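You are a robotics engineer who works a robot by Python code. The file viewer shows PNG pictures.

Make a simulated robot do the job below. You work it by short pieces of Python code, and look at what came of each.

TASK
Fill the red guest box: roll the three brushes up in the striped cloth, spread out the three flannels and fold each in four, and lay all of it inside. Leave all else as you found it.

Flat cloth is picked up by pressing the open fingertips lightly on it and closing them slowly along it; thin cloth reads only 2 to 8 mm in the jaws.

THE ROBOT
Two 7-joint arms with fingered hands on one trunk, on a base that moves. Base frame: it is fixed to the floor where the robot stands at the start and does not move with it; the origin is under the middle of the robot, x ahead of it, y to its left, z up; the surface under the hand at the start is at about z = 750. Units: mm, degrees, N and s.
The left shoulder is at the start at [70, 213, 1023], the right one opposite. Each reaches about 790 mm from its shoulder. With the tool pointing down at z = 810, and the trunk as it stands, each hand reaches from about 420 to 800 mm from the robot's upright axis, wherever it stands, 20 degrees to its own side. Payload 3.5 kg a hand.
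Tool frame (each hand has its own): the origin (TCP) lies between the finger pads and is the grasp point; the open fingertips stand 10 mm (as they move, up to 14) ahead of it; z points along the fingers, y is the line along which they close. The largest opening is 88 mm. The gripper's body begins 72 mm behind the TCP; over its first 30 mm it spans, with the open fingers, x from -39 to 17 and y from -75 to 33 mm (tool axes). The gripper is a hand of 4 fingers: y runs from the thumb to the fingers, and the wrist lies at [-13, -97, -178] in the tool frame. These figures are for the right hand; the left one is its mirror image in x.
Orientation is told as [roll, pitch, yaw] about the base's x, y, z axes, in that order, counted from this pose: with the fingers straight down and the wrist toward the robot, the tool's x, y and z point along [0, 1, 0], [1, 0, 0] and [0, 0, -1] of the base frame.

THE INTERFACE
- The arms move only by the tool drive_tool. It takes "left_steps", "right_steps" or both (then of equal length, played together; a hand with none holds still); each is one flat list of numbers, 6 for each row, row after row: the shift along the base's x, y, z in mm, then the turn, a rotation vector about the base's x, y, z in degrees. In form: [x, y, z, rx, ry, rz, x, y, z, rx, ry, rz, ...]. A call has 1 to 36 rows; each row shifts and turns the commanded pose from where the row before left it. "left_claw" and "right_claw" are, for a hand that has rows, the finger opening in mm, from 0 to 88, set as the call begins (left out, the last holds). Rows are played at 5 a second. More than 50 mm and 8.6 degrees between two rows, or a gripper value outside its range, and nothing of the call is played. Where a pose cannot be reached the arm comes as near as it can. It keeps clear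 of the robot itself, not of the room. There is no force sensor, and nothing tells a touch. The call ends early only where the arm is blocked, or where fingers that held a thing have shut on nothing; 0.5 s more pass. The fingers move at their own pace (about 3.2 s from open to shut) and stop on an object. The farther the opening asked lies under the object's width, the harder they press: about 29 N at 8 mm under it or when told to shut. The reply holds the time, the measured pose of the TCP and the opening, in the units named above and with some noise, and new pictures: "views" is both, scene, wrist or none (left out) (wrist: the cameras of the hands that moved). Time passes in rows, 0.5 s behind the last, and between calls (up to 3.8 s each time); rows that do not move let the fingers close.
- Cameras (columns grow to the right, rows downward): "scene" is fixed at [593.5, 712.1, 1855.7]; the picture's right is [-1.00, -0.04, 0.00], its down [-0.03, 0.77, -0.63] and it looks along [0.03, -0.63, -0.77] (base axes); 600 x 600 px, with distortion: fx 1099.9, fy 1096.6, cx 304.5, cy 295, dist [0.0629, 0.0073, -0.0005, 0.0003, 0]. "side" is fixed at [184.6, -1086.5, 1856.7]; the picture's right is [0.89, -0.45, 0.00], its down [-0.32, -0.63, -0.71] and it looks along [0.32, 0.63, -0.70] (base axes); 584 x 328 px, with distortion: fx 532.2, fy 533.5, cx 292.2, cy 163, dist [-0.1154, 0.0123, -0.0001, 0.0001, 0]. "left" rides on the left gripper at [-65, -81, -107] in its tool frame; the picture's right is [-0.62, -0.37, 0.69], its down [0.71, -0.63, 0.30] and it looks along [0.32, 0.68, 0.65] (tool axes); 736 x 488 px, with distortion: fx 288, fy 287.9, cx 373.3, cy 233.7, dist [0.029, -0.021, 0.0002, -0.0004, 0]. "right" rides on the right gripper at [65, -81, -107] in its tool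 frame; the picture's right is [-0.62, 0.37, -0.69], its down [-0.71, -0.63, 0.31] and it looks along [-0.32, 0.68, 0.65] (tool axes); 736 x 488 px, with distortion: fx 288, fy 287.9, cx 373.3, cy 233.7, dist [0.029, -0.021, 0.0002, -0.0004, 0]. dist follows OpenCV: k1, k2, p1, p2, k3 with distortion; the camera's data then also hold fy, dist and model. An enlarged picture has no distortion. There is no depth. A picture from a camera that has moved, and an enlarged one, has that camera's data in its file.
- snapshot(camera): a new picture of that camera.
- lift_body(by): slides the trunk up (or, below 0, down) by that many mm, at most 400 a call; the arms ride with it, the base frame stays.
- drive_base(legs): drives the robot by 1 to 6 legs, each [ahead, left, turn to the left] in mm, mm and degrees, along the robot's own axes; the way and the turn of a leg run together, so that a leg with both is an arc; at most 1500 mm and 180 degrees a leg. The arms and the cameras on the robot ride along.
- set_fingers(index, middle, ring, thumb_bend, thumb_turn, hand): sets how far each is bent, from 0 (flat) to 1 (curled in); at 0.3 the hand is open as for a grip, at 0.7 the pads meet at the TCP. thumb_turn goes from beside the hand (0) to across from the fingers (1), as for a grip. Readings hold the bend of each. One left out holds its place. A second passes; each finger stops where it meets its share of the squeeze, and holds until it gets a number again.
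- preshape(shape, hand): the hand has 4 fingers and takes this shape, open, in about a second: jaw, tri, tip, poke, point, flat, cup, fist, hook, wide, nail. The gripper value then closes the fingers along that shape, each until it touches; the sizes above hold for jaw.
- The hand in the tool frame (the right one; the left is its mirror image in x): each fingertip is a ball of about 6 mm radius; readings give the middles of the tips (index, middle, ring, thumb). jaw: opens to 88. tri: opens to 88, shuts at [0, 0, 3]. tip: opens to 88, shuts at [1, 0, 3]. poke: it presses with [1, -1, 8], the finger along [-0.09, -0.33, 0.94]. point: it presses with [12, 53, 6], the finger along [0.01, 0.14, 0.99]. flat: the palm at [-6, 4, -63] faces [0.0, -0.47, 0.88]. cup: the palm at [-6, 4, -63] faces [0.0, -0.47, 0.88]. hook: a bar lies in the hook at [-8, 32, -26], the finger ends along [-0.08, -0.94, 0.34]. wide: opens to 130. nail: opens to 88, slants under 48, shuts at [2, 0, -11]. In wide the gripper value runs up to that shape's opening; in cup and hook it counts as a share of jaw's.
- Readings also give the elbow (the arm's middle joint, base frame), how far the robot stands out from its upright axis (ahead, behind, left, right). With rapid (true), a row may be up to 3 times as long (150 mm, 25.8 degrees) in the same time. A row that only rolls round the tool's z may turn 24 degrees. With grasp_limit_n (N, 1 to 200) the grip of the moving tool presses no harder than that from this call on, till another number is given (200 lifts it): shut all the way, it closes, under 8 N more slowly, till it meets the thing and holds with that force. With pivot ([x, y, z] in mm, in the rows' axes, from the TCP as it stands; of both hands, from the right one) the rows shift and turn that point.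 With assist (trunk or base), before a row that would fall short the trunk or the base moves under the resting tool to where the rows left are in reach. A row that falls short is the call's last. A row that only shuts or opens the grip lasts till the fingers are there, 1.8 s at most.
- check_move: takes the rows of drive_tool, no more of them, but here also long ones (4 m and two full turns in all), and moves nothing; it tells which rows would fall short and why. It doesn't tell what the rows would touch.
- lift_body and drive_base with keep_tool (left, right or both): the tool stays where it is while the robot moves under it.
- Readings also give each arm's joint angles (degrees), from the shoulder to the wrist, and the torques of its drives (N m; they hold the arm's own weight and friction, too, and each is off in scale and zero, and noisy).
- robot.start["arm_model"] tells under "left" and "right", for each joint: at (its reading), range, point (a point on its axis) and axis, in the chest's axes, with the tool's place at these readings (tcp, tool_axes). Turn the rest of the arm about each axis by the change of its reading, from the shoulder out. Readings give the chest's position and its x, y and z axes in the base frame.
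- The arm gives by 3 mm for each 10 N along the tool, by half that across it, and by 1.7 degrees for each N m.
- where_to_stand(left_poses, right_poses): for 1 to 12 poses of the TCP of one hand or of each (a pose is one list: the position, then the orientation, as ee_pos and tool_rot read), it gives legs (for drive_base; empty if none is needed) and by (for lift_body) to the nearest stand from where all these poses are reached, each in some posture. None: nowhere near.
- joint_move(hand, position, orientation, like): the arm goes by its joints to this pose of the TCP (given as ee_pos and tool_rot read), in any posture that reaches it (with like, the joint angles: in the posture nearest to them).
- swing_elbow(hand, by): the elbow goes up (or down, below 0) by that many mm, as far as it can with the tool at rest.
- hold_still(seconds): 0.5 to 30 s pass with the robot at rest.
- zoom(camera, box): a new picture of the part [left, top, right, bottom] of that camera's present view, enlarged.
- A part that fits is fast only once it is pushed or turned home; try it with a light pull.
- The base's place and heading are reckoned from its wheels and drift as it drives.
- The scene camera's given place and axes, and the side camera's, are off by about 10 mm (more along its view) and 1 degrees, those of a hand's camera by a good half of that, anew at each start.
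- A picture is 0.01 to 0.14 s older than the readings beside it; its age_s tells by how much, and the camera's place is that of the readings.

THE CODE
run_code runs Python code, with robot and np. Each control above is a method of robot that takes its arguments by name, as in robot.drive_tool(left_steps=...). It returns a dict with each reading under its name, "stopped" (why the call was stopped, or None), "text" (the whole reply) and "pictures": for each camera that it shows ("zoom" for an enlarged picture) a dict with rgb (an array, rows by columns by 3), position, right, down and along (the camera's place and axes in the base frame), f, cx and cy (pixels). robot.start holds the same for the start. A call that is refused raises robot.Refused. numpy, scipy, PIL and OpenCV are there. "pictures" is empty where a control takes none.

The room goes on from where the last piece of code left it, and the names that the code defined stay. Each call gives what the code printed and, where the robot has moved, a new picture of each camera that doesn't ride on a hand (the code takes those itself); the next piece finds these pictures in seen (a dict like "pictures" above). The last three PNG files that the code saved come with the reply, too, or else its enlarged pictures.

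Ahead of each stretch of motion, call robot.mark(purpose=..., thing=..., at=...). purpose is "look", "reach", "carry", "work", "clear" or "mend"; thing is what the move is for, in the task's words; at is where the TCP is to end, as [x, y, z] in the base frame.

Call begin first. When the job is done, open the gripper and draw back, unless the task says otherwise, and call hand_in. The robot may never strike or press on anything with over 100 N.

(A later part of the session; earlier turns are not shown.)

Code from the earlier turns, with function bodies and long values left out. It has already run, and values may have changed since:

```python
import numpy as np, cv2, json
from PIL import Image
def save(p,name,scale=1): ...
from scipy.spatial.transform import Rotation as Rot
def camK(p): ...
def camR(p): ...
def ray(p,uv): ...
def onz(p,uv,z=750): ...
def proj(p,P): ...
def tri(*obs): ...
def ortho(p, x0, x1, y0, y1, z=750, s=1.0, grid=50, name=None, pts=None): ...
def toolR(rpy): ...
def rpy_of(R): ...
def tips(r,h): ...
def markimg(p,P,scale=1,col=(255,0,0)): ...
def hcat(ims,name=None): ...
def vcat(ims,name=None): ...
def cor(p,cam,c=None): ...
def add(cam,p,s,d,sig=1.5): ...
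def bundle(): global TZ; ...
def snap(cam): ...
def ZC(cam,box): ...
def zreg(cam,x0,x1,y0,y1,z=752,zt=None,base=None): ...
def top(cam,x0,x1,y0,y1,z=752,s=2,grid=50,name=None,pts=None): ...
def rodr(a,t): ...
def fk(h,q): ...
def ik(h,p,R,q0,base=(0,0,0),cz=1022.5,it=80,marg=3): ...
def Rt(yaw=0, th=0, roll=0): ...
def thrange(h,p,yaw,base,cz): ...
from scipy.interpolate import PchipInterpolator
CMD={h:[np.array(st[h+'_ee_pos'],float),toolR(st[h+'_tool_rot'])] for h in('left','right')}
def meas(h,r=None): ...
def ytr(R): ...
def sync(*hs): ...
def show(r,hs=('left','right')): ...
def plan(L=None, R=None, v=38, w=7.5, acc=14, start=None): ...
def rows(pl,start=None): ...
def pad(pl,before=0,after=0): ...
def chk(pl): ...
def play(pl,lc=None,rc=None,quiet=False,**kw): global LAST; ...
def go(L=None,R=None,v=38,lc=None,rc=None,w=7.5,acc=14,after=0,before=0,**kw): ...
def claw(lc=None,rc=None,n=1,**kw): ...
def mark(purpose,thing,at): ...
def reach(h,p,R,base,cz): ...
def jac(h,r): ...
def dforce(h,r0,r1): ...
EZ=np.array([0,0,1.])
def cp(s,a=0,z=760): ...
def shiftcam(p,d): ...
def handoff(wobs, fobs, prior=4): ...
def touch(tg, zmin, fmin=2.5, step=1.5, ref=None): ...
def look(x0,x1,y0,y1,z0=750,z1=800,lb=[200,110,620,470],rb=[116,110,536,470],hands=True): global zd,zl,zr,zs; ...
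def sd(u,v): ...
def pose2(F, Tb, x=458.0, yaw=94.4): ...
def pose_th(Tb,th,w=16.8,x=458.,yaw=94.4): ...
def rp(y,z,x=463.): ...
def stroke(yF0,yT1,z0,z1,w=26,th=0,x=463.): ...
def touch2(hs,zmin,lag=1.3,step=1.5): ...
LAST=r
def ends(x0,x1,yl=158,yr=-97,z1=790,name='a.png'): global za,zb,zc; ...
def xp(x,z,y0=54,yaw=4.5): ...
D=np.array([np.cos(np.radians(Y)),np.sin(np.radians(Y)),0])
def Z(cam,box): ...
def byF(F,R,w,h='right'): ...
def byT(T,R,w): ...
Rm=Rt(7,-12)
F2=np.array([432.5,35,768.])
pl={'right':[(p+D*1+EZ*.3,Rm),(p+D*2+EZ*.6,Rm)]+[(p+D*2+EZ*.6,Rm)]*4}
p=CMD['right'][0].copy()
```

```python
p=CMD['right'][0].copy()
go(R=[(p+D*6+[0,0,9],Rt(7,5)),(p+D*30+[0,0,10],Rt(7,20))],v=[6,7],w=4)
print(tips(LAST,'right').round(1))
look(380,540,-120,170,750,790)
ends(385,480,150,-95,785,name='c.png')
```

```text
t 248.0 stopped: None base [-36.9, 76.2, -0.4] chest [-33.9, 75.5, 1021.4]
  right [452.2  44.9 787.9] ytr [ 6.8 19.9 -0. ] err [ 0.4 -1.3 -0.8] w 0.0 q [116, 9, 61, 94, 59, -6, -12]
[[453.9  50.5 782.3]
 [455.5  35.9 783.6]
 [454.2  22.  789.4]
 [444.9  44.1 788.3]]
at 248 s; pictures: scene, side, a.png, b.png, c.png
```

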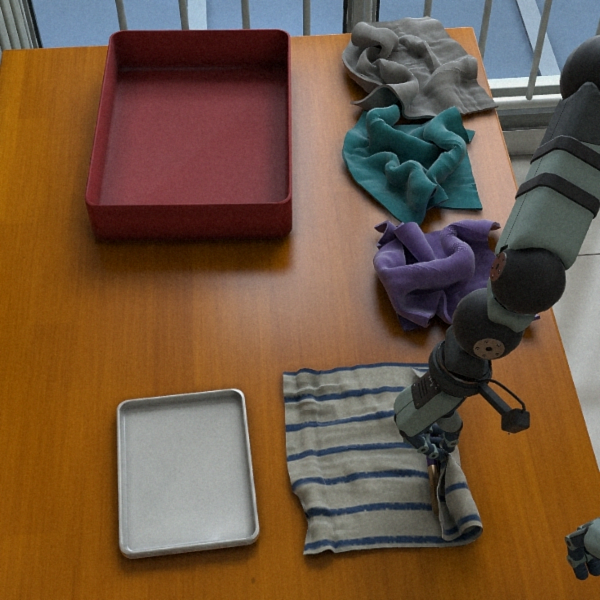

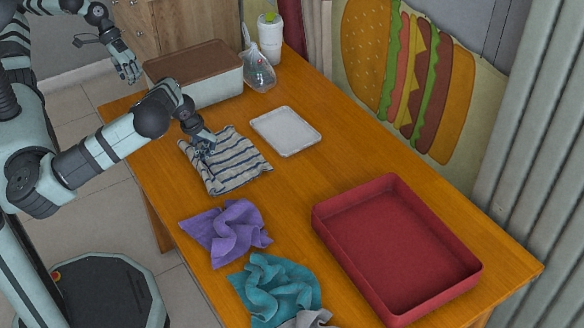

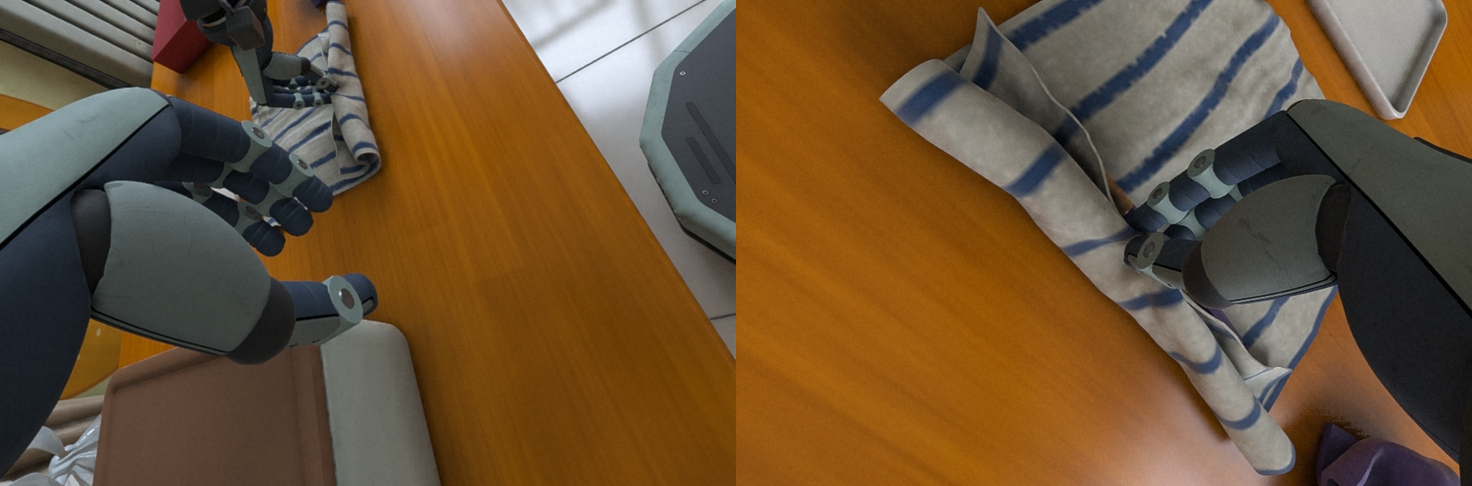

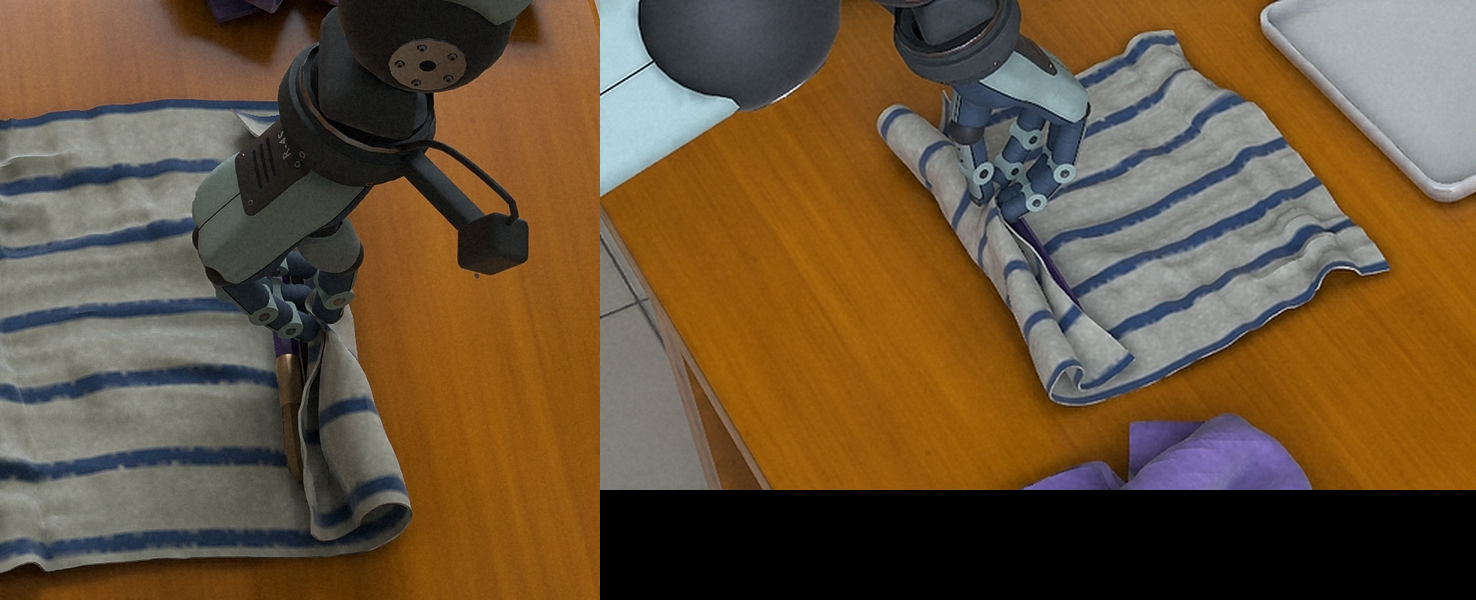

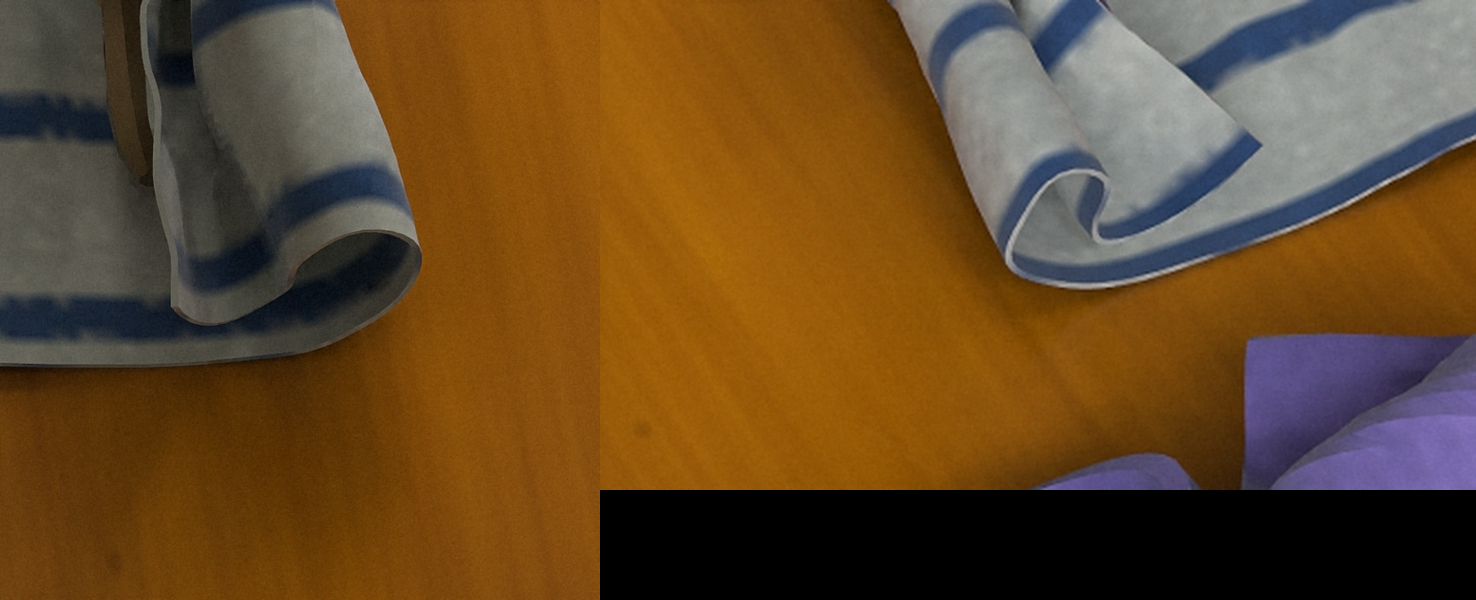

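```python
z1=zreg('scene',420,480,30,110,750,795); z2=zreg('right',425,475,0,90,760,795); z3=zreg('side',425,480,-40,50,750,795); z4=zreg('left',420,480,10,110,750,795)
hcat([z1,z2],'a.png'); hcat([Image.fromarray(z3['rgb']).resize((876,490),Image.LANCZOS),z4],'b.png')
top('scene',380,540,-130,170,z=757,s=4,grid=20,name='c.png')
```

```text
at 248 s; pictures: a.png, b.png, c.png
```

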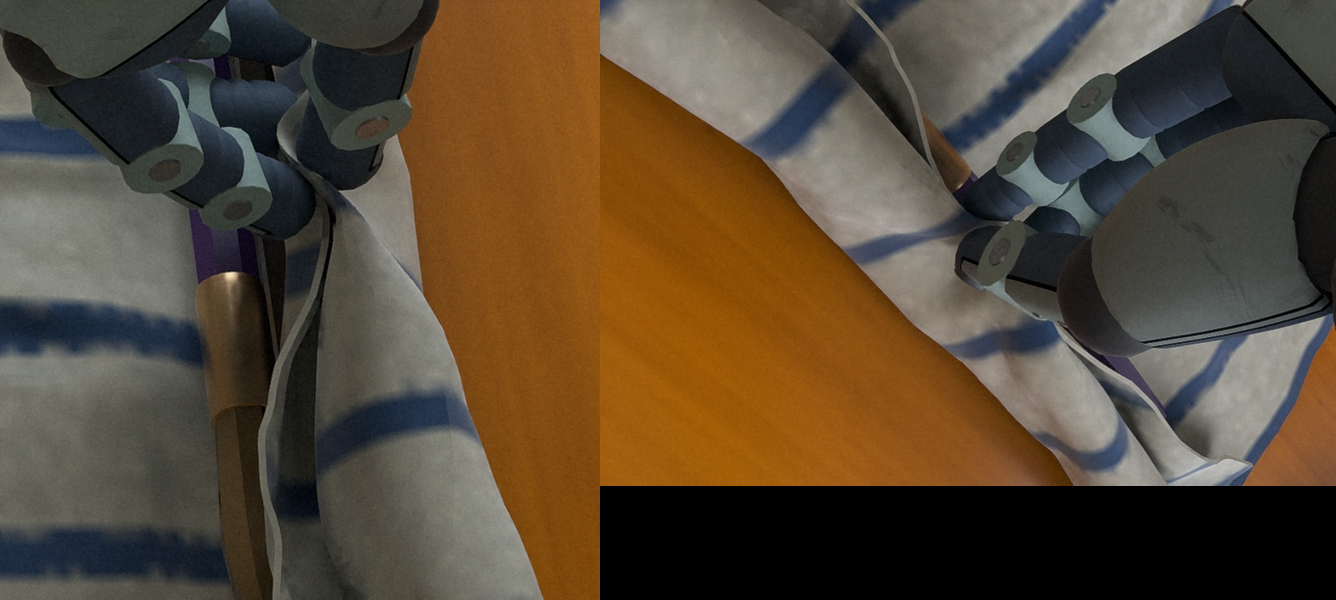

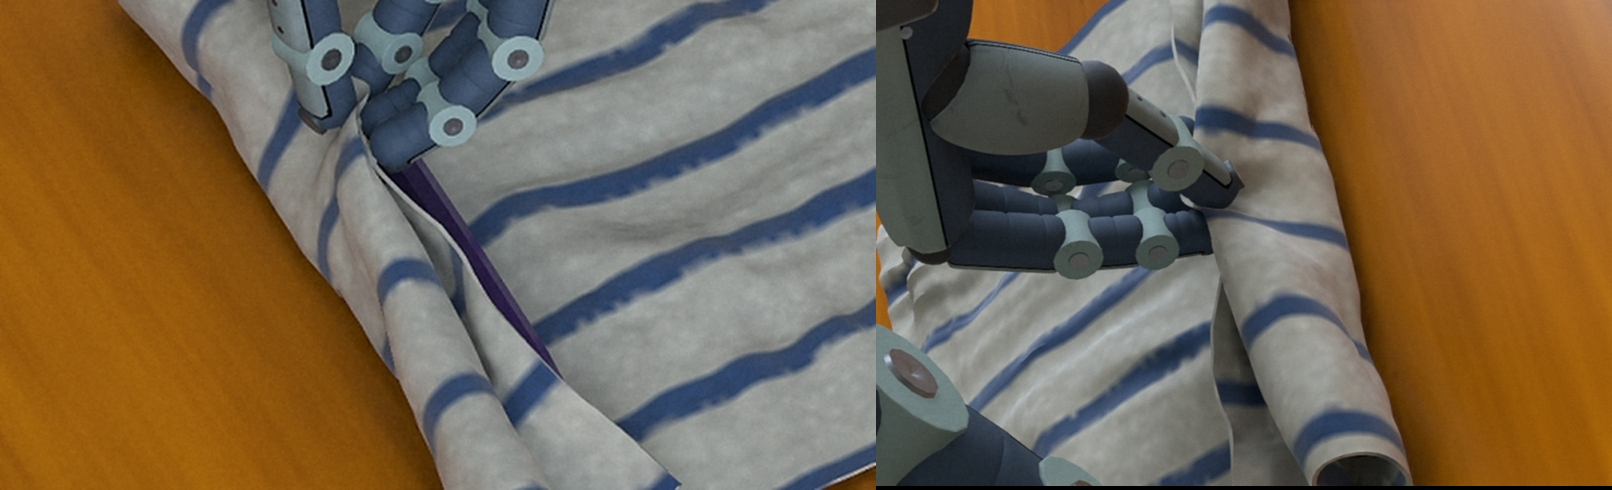

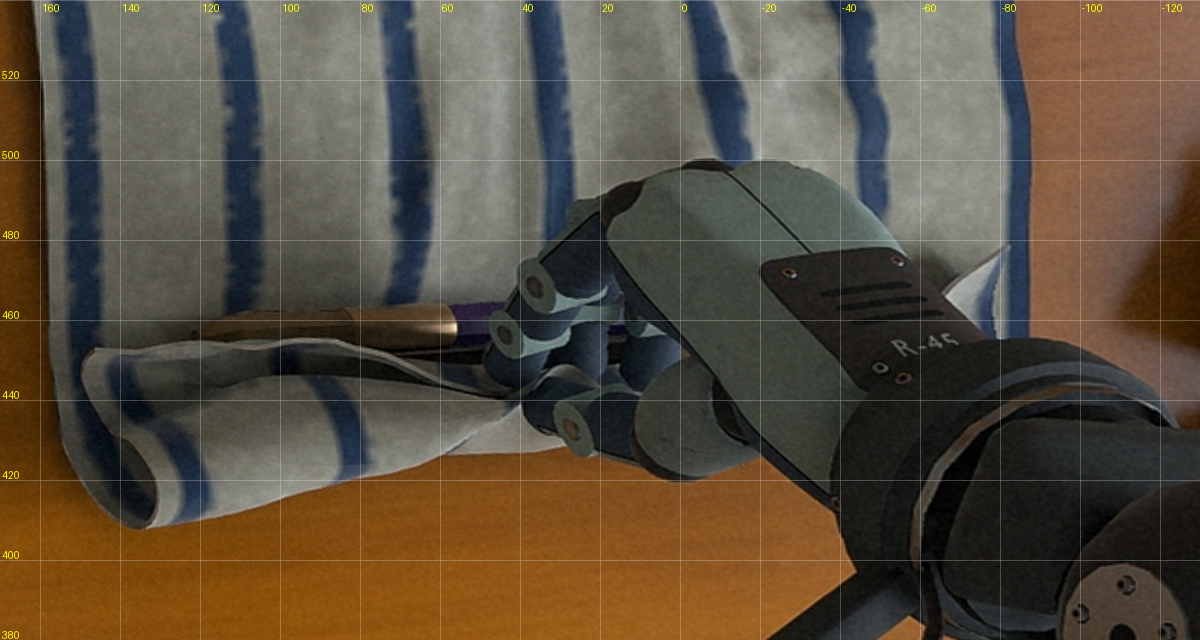

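```python
p=CMD['right'][0].copy()
mark('work','brushes in the striped cloth',p+D*42-EZ*14)
pl=plan(R=[(p+D*24+[0,0,0],Rt(7,33)),(p+D*39+[0,0,-7],Rt(7,45))],v=[7,6],w=4)
print(chk(pl)['text']); play(pl)
print(tips(LAST,'right').round(1))
look(400,560,-120,170,750,790)
ends(415,510,150,-95,785,name='c.png')
```

```text
7 rows: every row is in reach
right fingertips at the last pose, as now bent (base frame): [[490.0, 56.0, 775.0], [492.0, 41.0, 777.0], [493.0, 27.0, 783.0], [485.0, 49.0, 785.0]]
every row is in reach
right fingertips at the last pose, as now bent (base frame): [[490.0, 56.0, 775.0], [492.0, 41.0, 777.0], [493.0, 27.0, 783.0], [485.0, 49.0, 785.0]]
t 250.5 stopped: None base [-36.9, 76.2, -0.4] chest [-33.8, 75.8, 1022.8]
  right [491.1  49.9 781.1] ytr [ 7.3 45.   0.1] err [ 0.5 -0.7 -0.6] w 0.0 q [103, -19, 29, 34, 62, -65, -39]
[[490.1  55.2 775. ]
 [492.9  41.2 777.9]
 [494.   27.1 782.8]
 [484.7  49.2 784.6]]
at 251 s; pictures: scene, side, a.png, b.png, c.png
```

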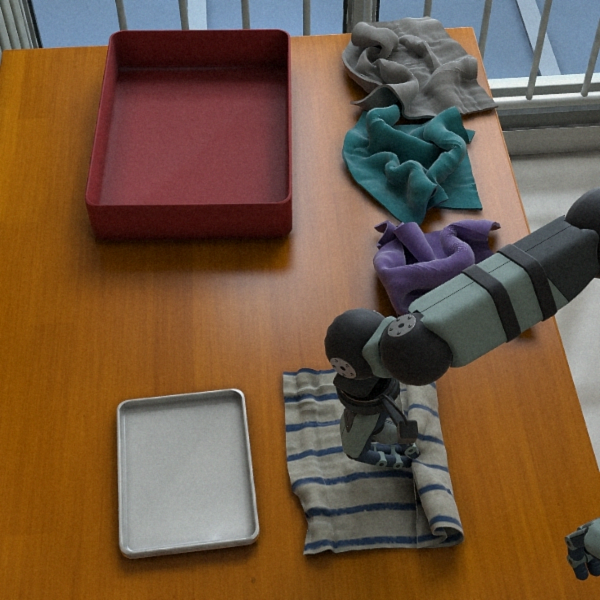

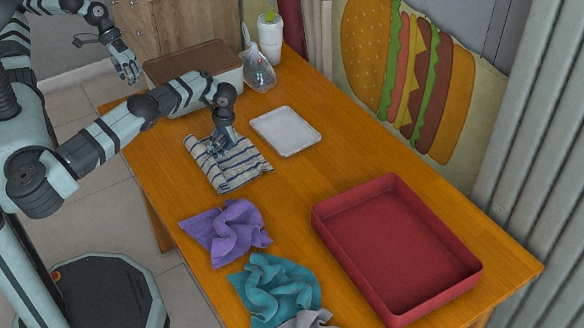

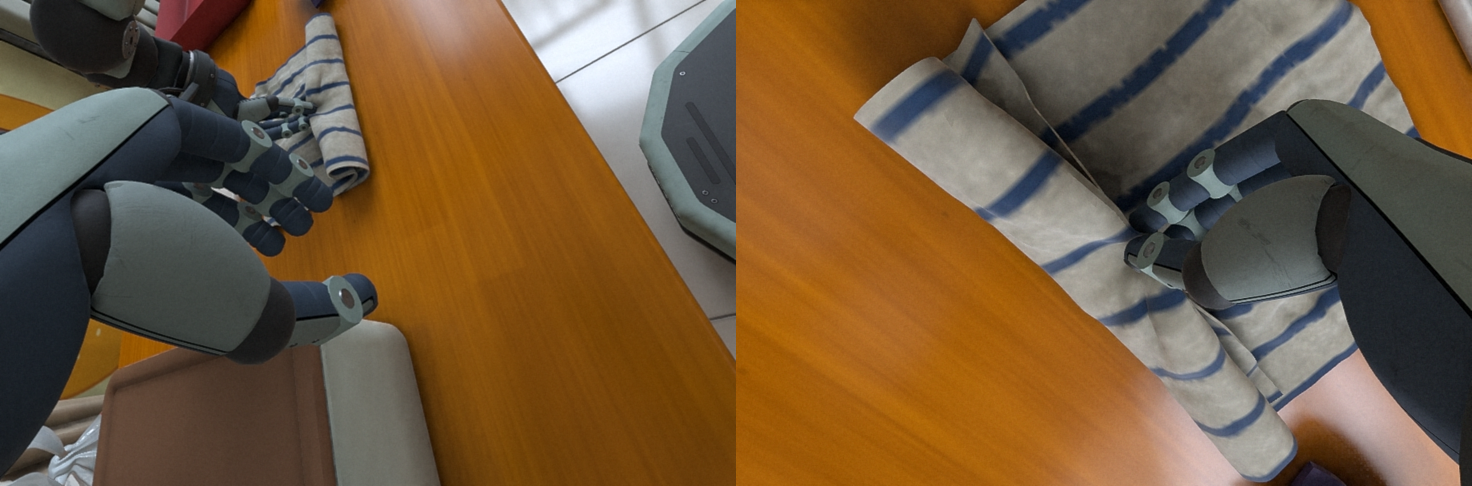

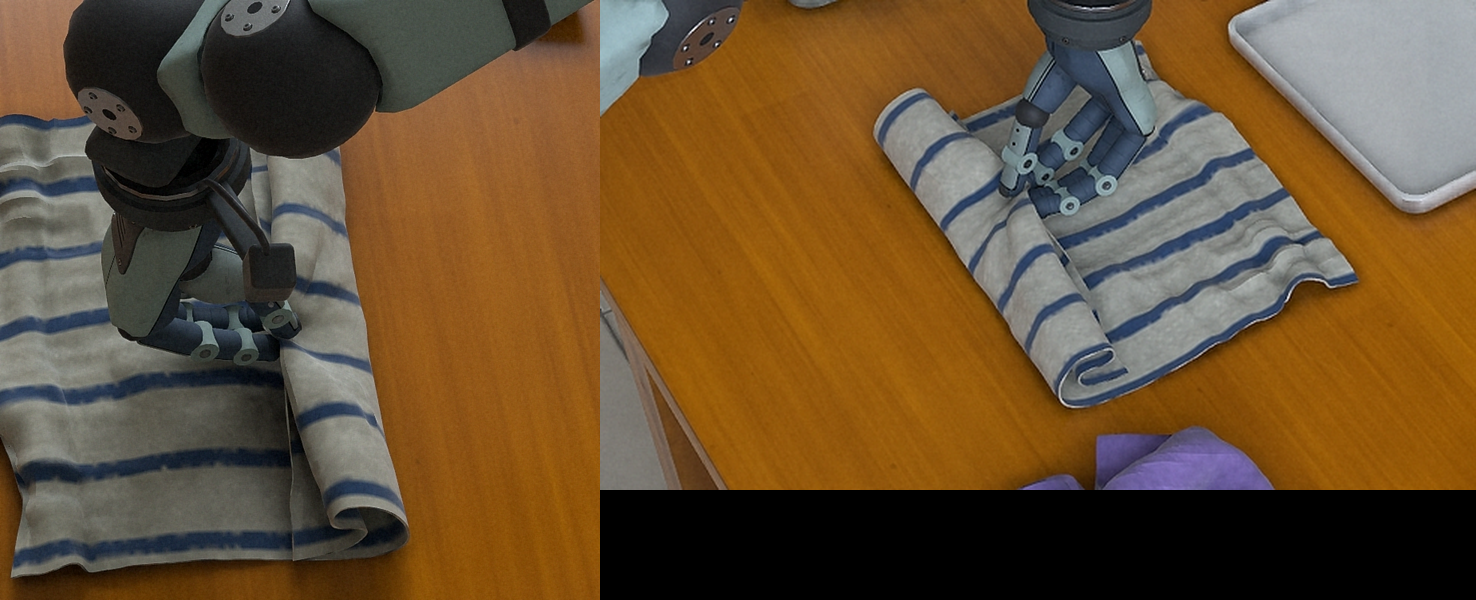

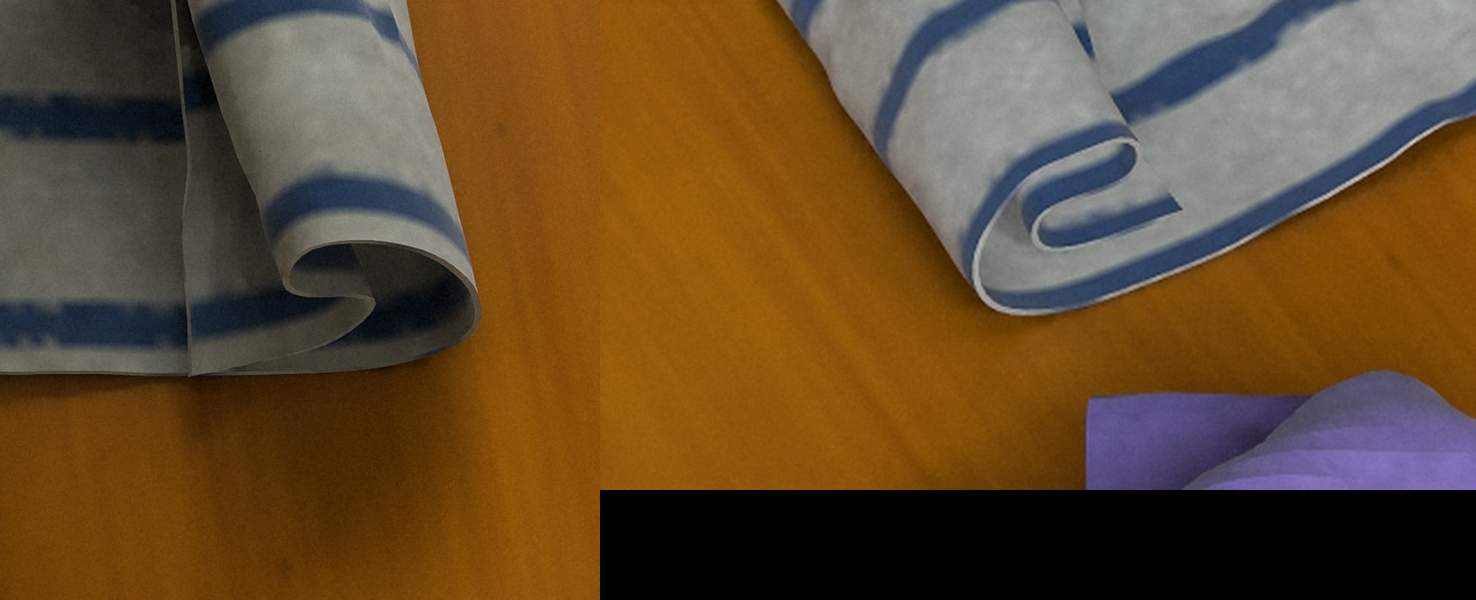

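```python
p=CMD['right'][0].copy()
pl=plan(R=[(p+D*3+[0,0,-7],Rt(7,46)),(p+D*2+[0,0,-14],Rt(7,46))],v=[5,4],w=4)
play(pl)
print(tips(LAST,'right').round(1))
look(400,560,-120,170,750,790)
ends(425,515,150,-95,785,name='c.png')
```

```text
t 251.7 stopped: None base [-36.9, 76.2, -0.4] chest [-33.8, 75.9, 1022.9]
  right [492.8  49.5 767.5] ytr [ 7.2 46.   0.1] err [ 0.2 -1.4 -0.2] w 0.0 q [102, -19, 25, 36, 53, -67, -32]
[[491.7  54.8 761.4]
 [494.5  40.7 764.3]
 [495.7  26.7 769.2]
 [486.5  48.8 771.1]]
at 252 s; pictures: scene, side, a.png, b.png, c.png
```

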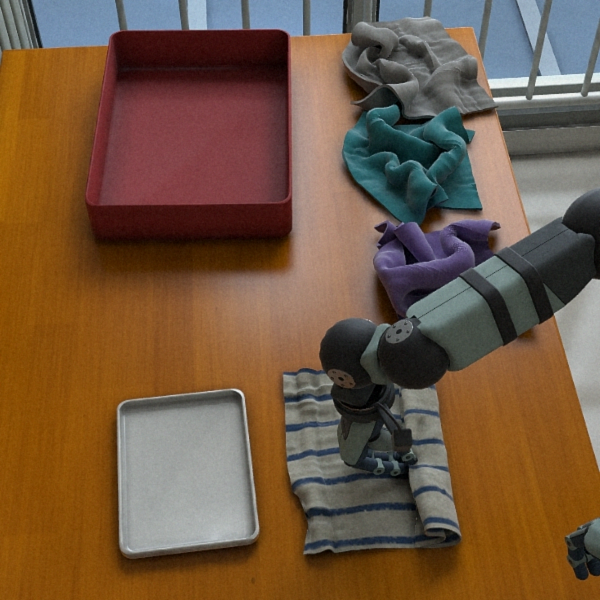

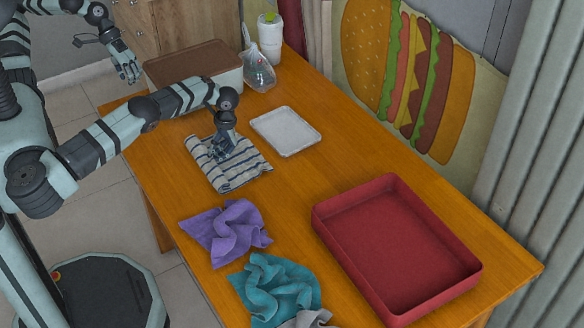

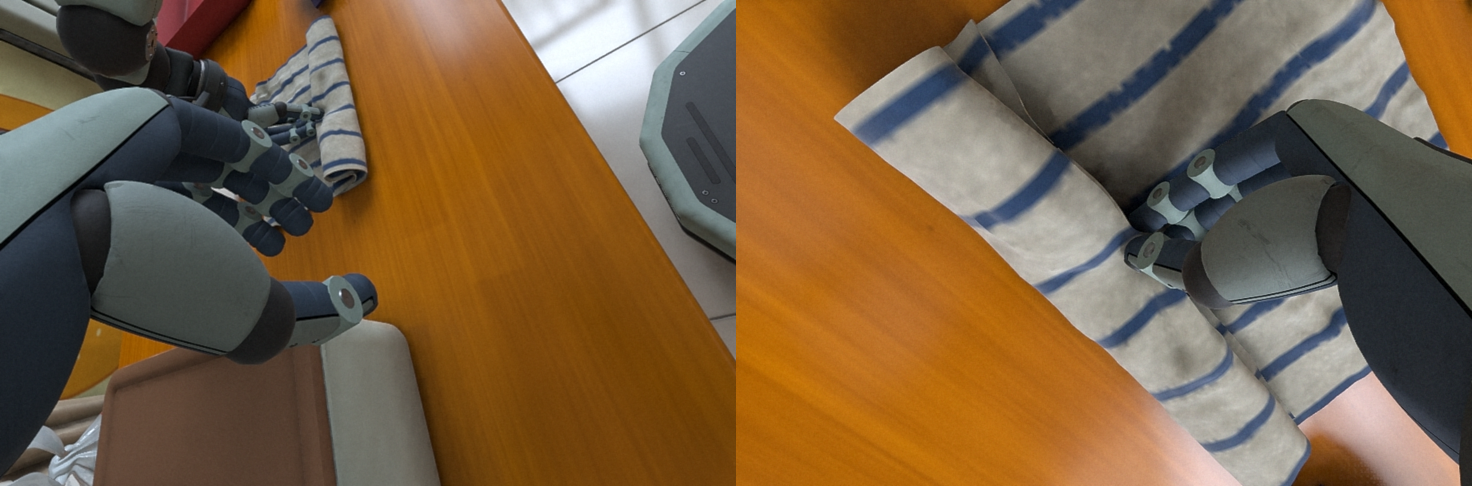

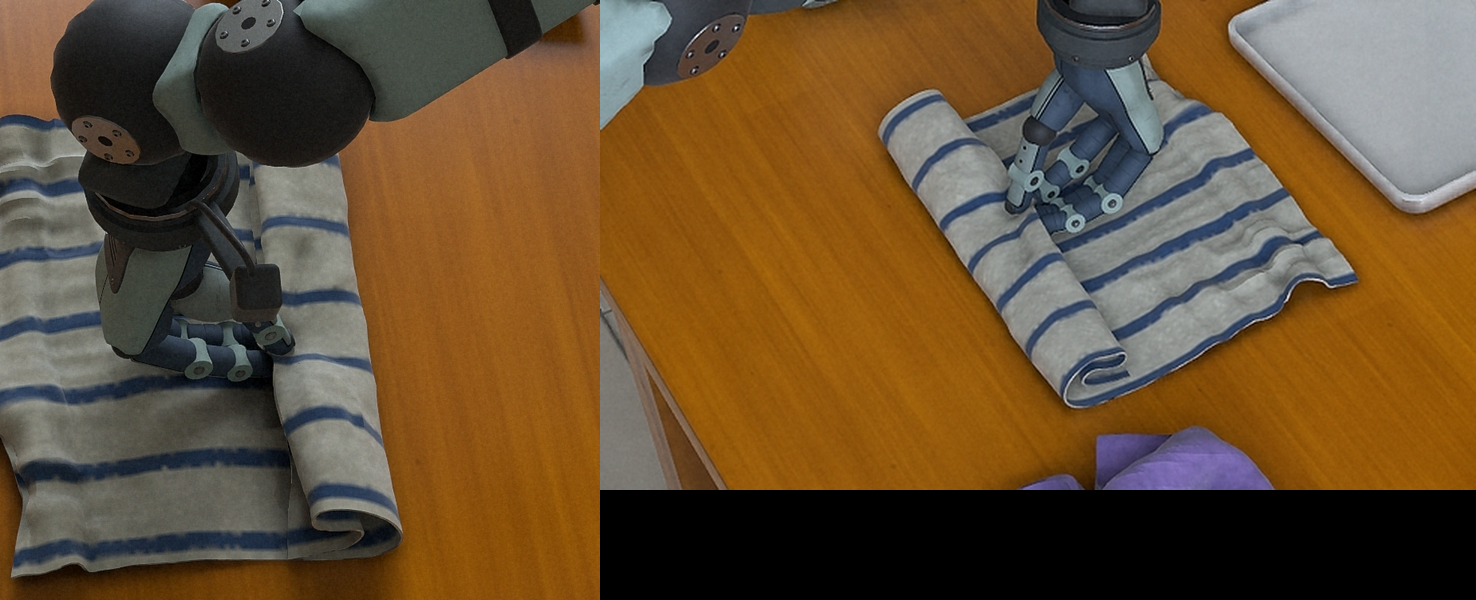

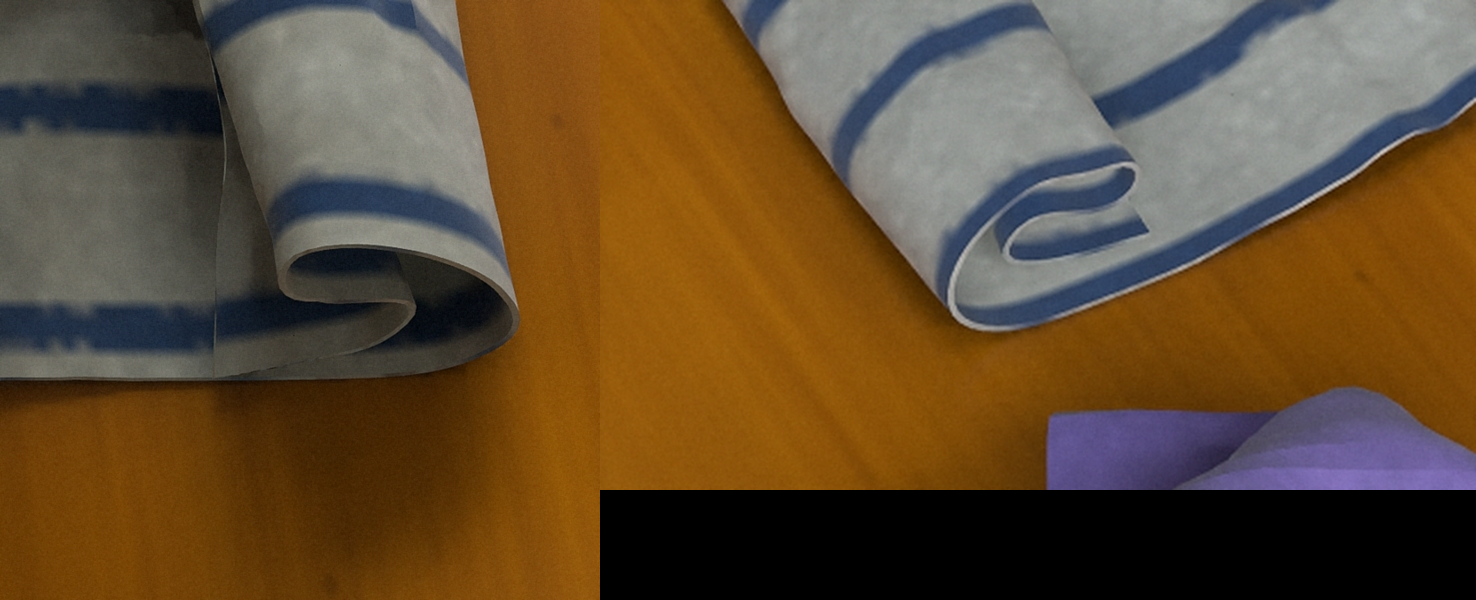

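```python
def keyed(keys,n):
    # keys: (row, pos, R) ; smooth rows 1..n
    k=np.array([a[0] for a in keys],float); P_=np.array([a[1] for a in keys],float); Rm_=keys[len(keys)//2][2]
    rv=np.array([Rot.from_matrix(a[2]@Rm_.T).as_rotvec(degrees=True) for a in keys]); t=np.arange(1,n+1)
    return [(p,Rot.from_rotvec(r,degrees=True).as_matrix()@Rm_) for p,r in zip(PchipInterpolator(k,P_)(t),PchipInterpolator(k,rv)(t))]
yF=38
keys=[(0,*CMD['right']),(2,*byF([499,41,764.5],Rt(7,41),12)),(4,*byF([504,41,769],Rt(7,31),24)),(7,*byF([501,39,785],Rt(7,13),40)),(10,*byF([496,yF,783],Rt(7,0),52))]
mark('reach','brushes in the striped cloth',byF([494,yF,760],Rt(7,0),52)[0])
pl={'right':keyed(keys,10)}; print(chk(pl)['text'])
play(pl,rc=52)
print(tips(LAST,'right').round(1))
look(400,560,-120,170,750,790)
ends(425,515,150,-95,785,name='c.png')
```

```text
10 rows: every row is in reach
right fingertips at the last pose, as now bent (base frame): [[467.0, 49.0, 781.0], [467.0, 34.0, 783.0], [464.0, 19.0, 786.0], [456.0, 41.0, 783.0]]
every row is in reach
right fingertips at the last pose, as now bent (base frame): [[467.0, 49.0, 781.0], [467.0, 34.0, 783.0], [464.0, 19.0, 786.0], [456.0, 41.0, 783.0]]
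t 254.7 stopped: None base [-36.9, 76.2, -0.4] chest [-34.1, 75.4, 1021.6]
  right [462.9  41.7 785.1] ytr [ 6.9  0.2 -0.1] err [ 0.1 -1.3 -0.6] w 53.6 q [117, 12, 58, 110, 56, 20, -2]
[[494.2  50.2 780.3]
 [495.3  36.2 781.2]
 [498.1  22.2 784.6]
 [429.6  38.3 782.8]]
at 255 s; pictures: scene, side, a.png, b.png, c.png
```

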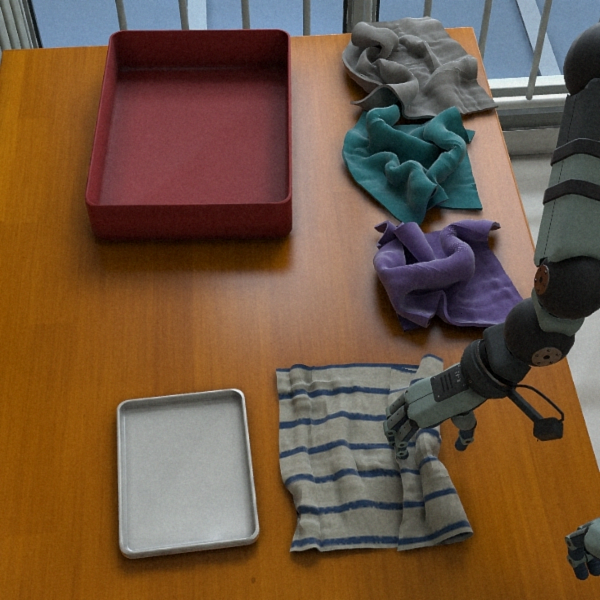

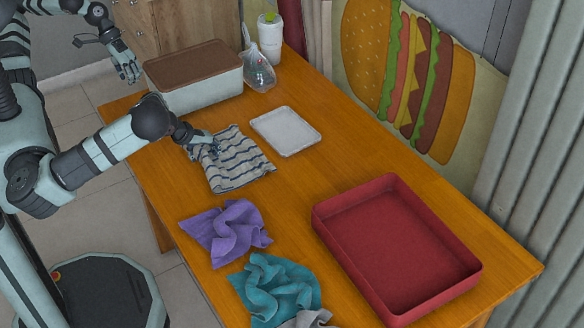

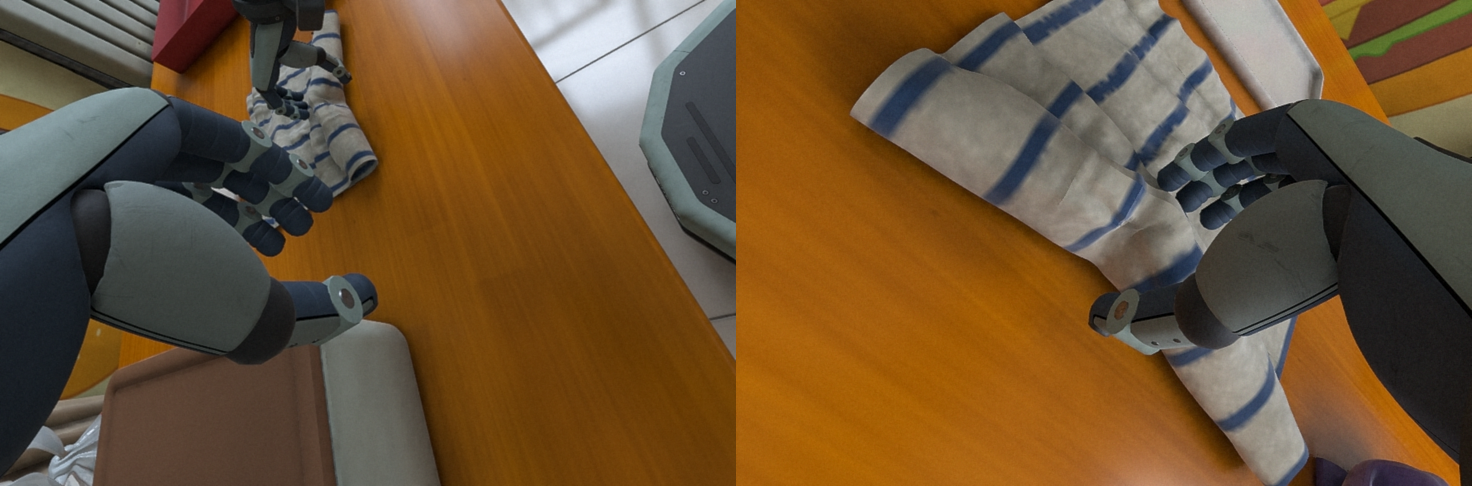

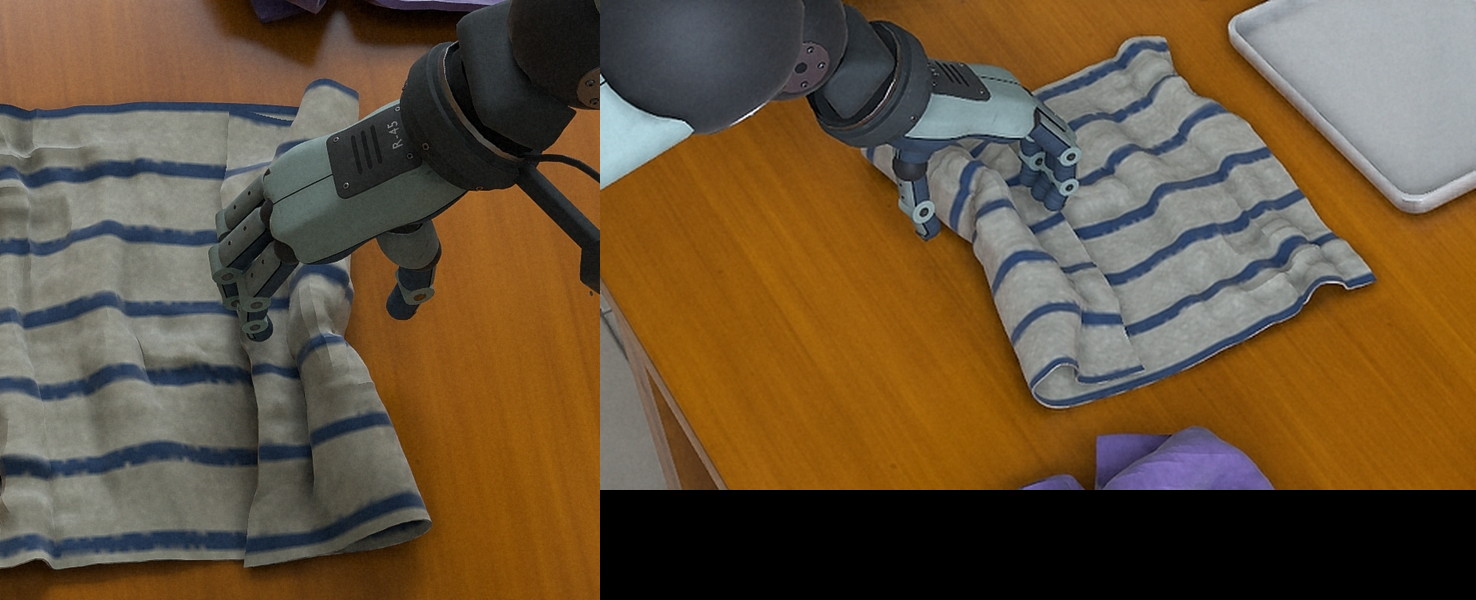

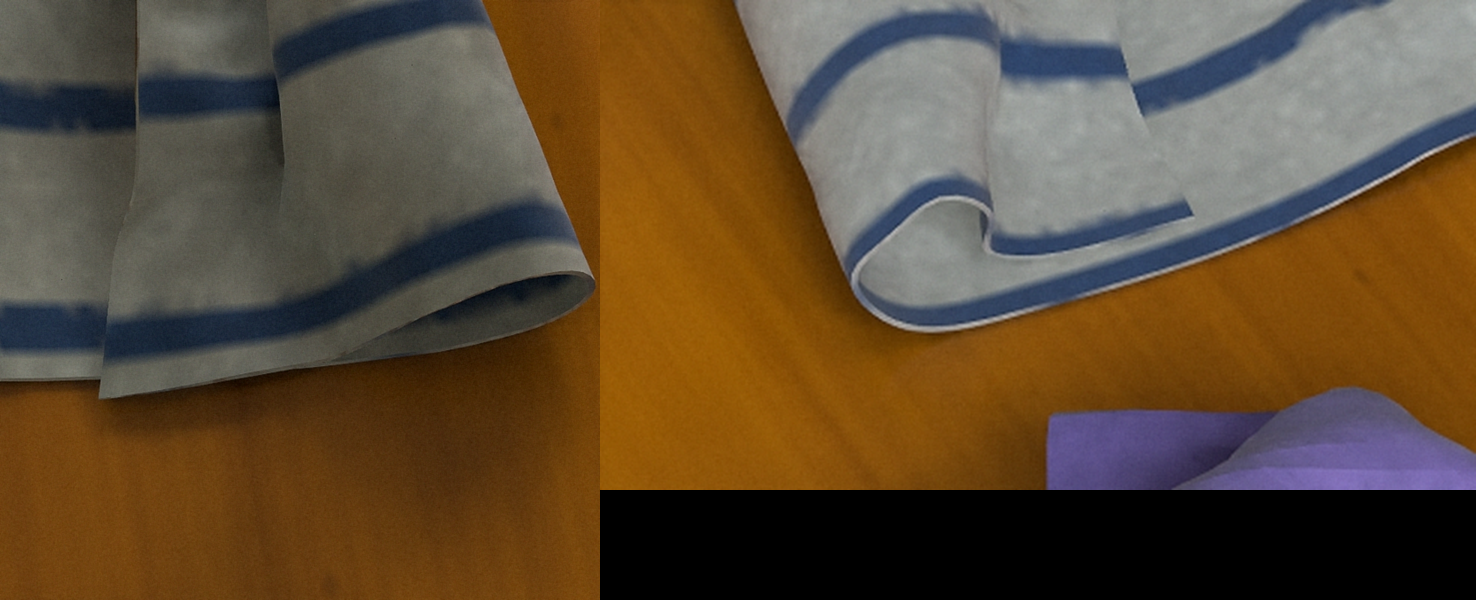

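```python
top('scene',400,560,-130,170,z=762,s=4,grid=20,name='c.png')
z1=zreg('scene',440,520,20,150,750,790); z2=zreg('right',420,520,20,160,750,790); z3=zreg('side',430,520,-60,60,750,790); z4=zreg('left',420,520,0,150,750,790)
hcat([z1,z2],'a.png'); hcat([Image.fromarray(z3['rgb']).resize((876,490),Image.LANCZOS),z4],'b.png')
```

```text
at 255 s; pictures: c.png, a.png, b.png
```

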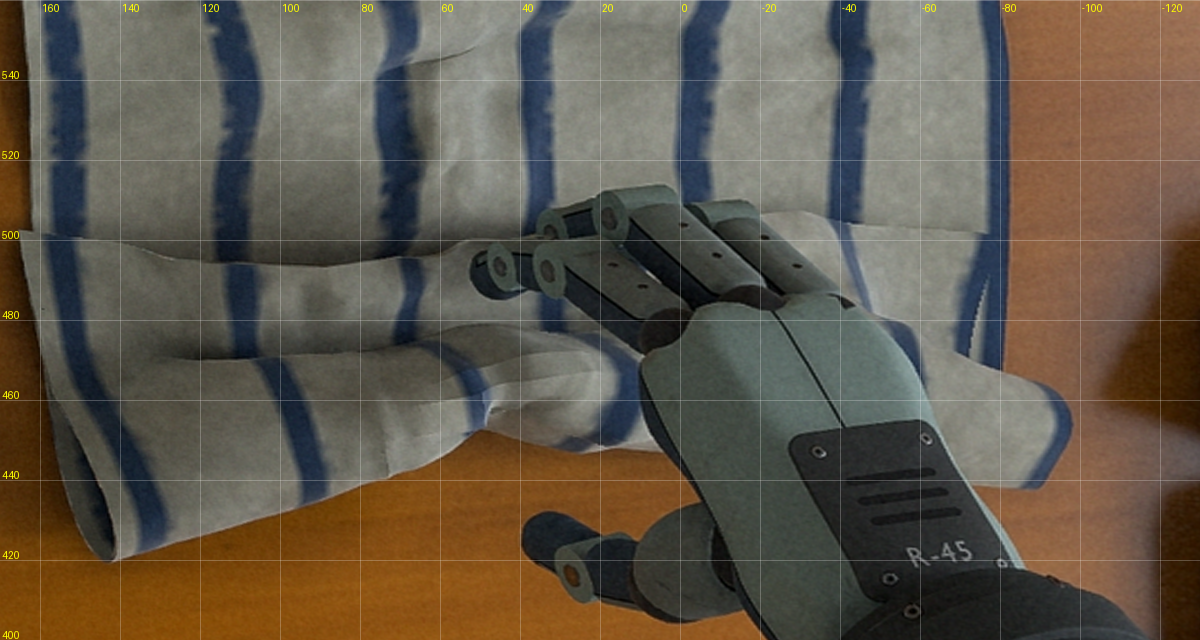

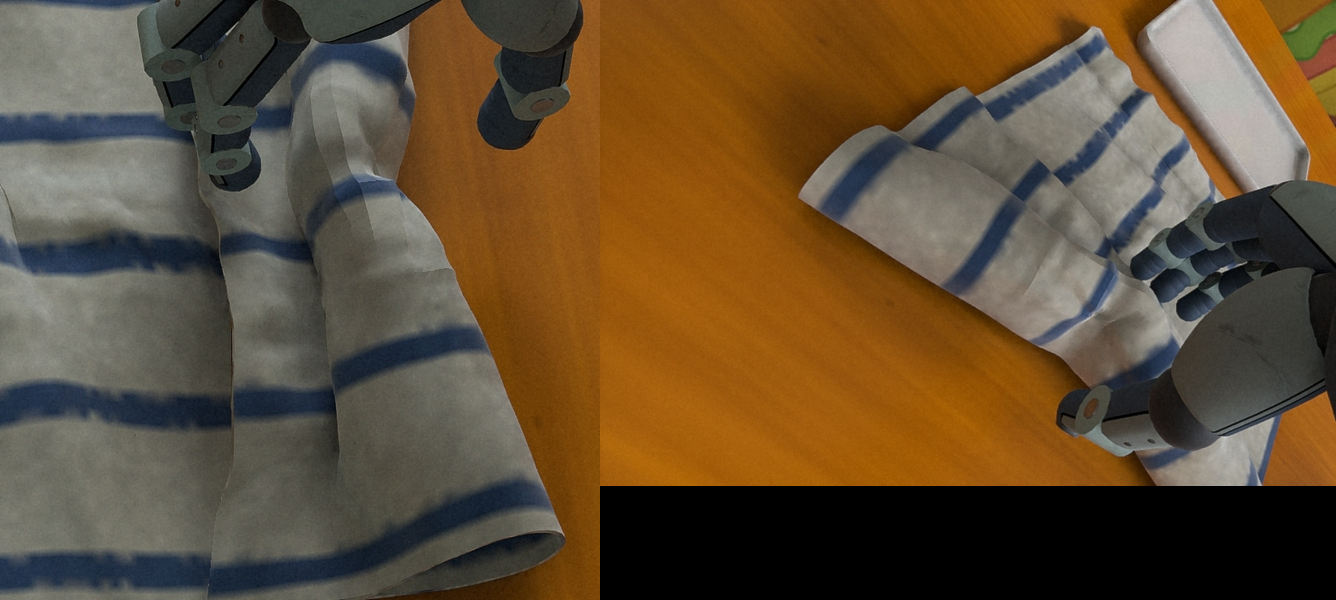

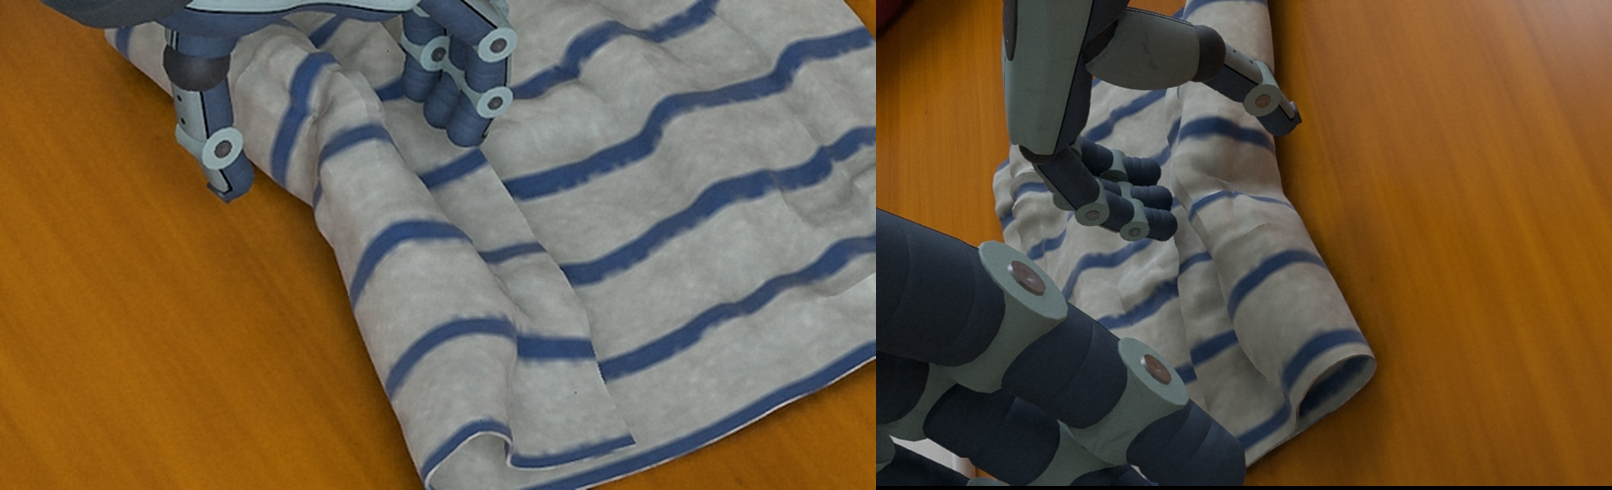

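```python
R5=Rt(5,0); D5=np.array([np.cos(np.radians(5)),np.sin(np.radians(5)),0])
mark('work','brushes in the striped cloth',byF([455,31,760.5],R5,70)[0])
yF=35
keys=[(0,*CMD['right']),(2,*byF([500,yF,781],Rt(6,0),58)),(5,*byF([501,yF,774],R5,70)),(6,*byF([501.5,yF,770],R5,70)),(7,*byF([505,yF,766],R5,70)),(9,*byF([508,yF,761],R5,70))]
play({'right':keyed(keys,9)},rc=70)
print(tips(LAST,'right').round(1))
look(400,560,-120,170,750,790)
```

```text
t 256.8 stopped: None base [-36.9, 76.2, -0.4] chest [-34.0, 75.4, 1021.6]
  right [466.1  38.8 762.8] ytr [ 4.9  0.2 -0.3] err [ 0.  -1.6 -0.9] w 71.3 q [114, 10, 56, 108, 55, 23, 0]
[[506.1  47.1 758.7]
 [506.9  33.5 758.6]
 [508.8  18.7 763.1]
 [425.3  35.3 760.3]]
at 257 s; pictures: scene, side, a.png, b.png
```

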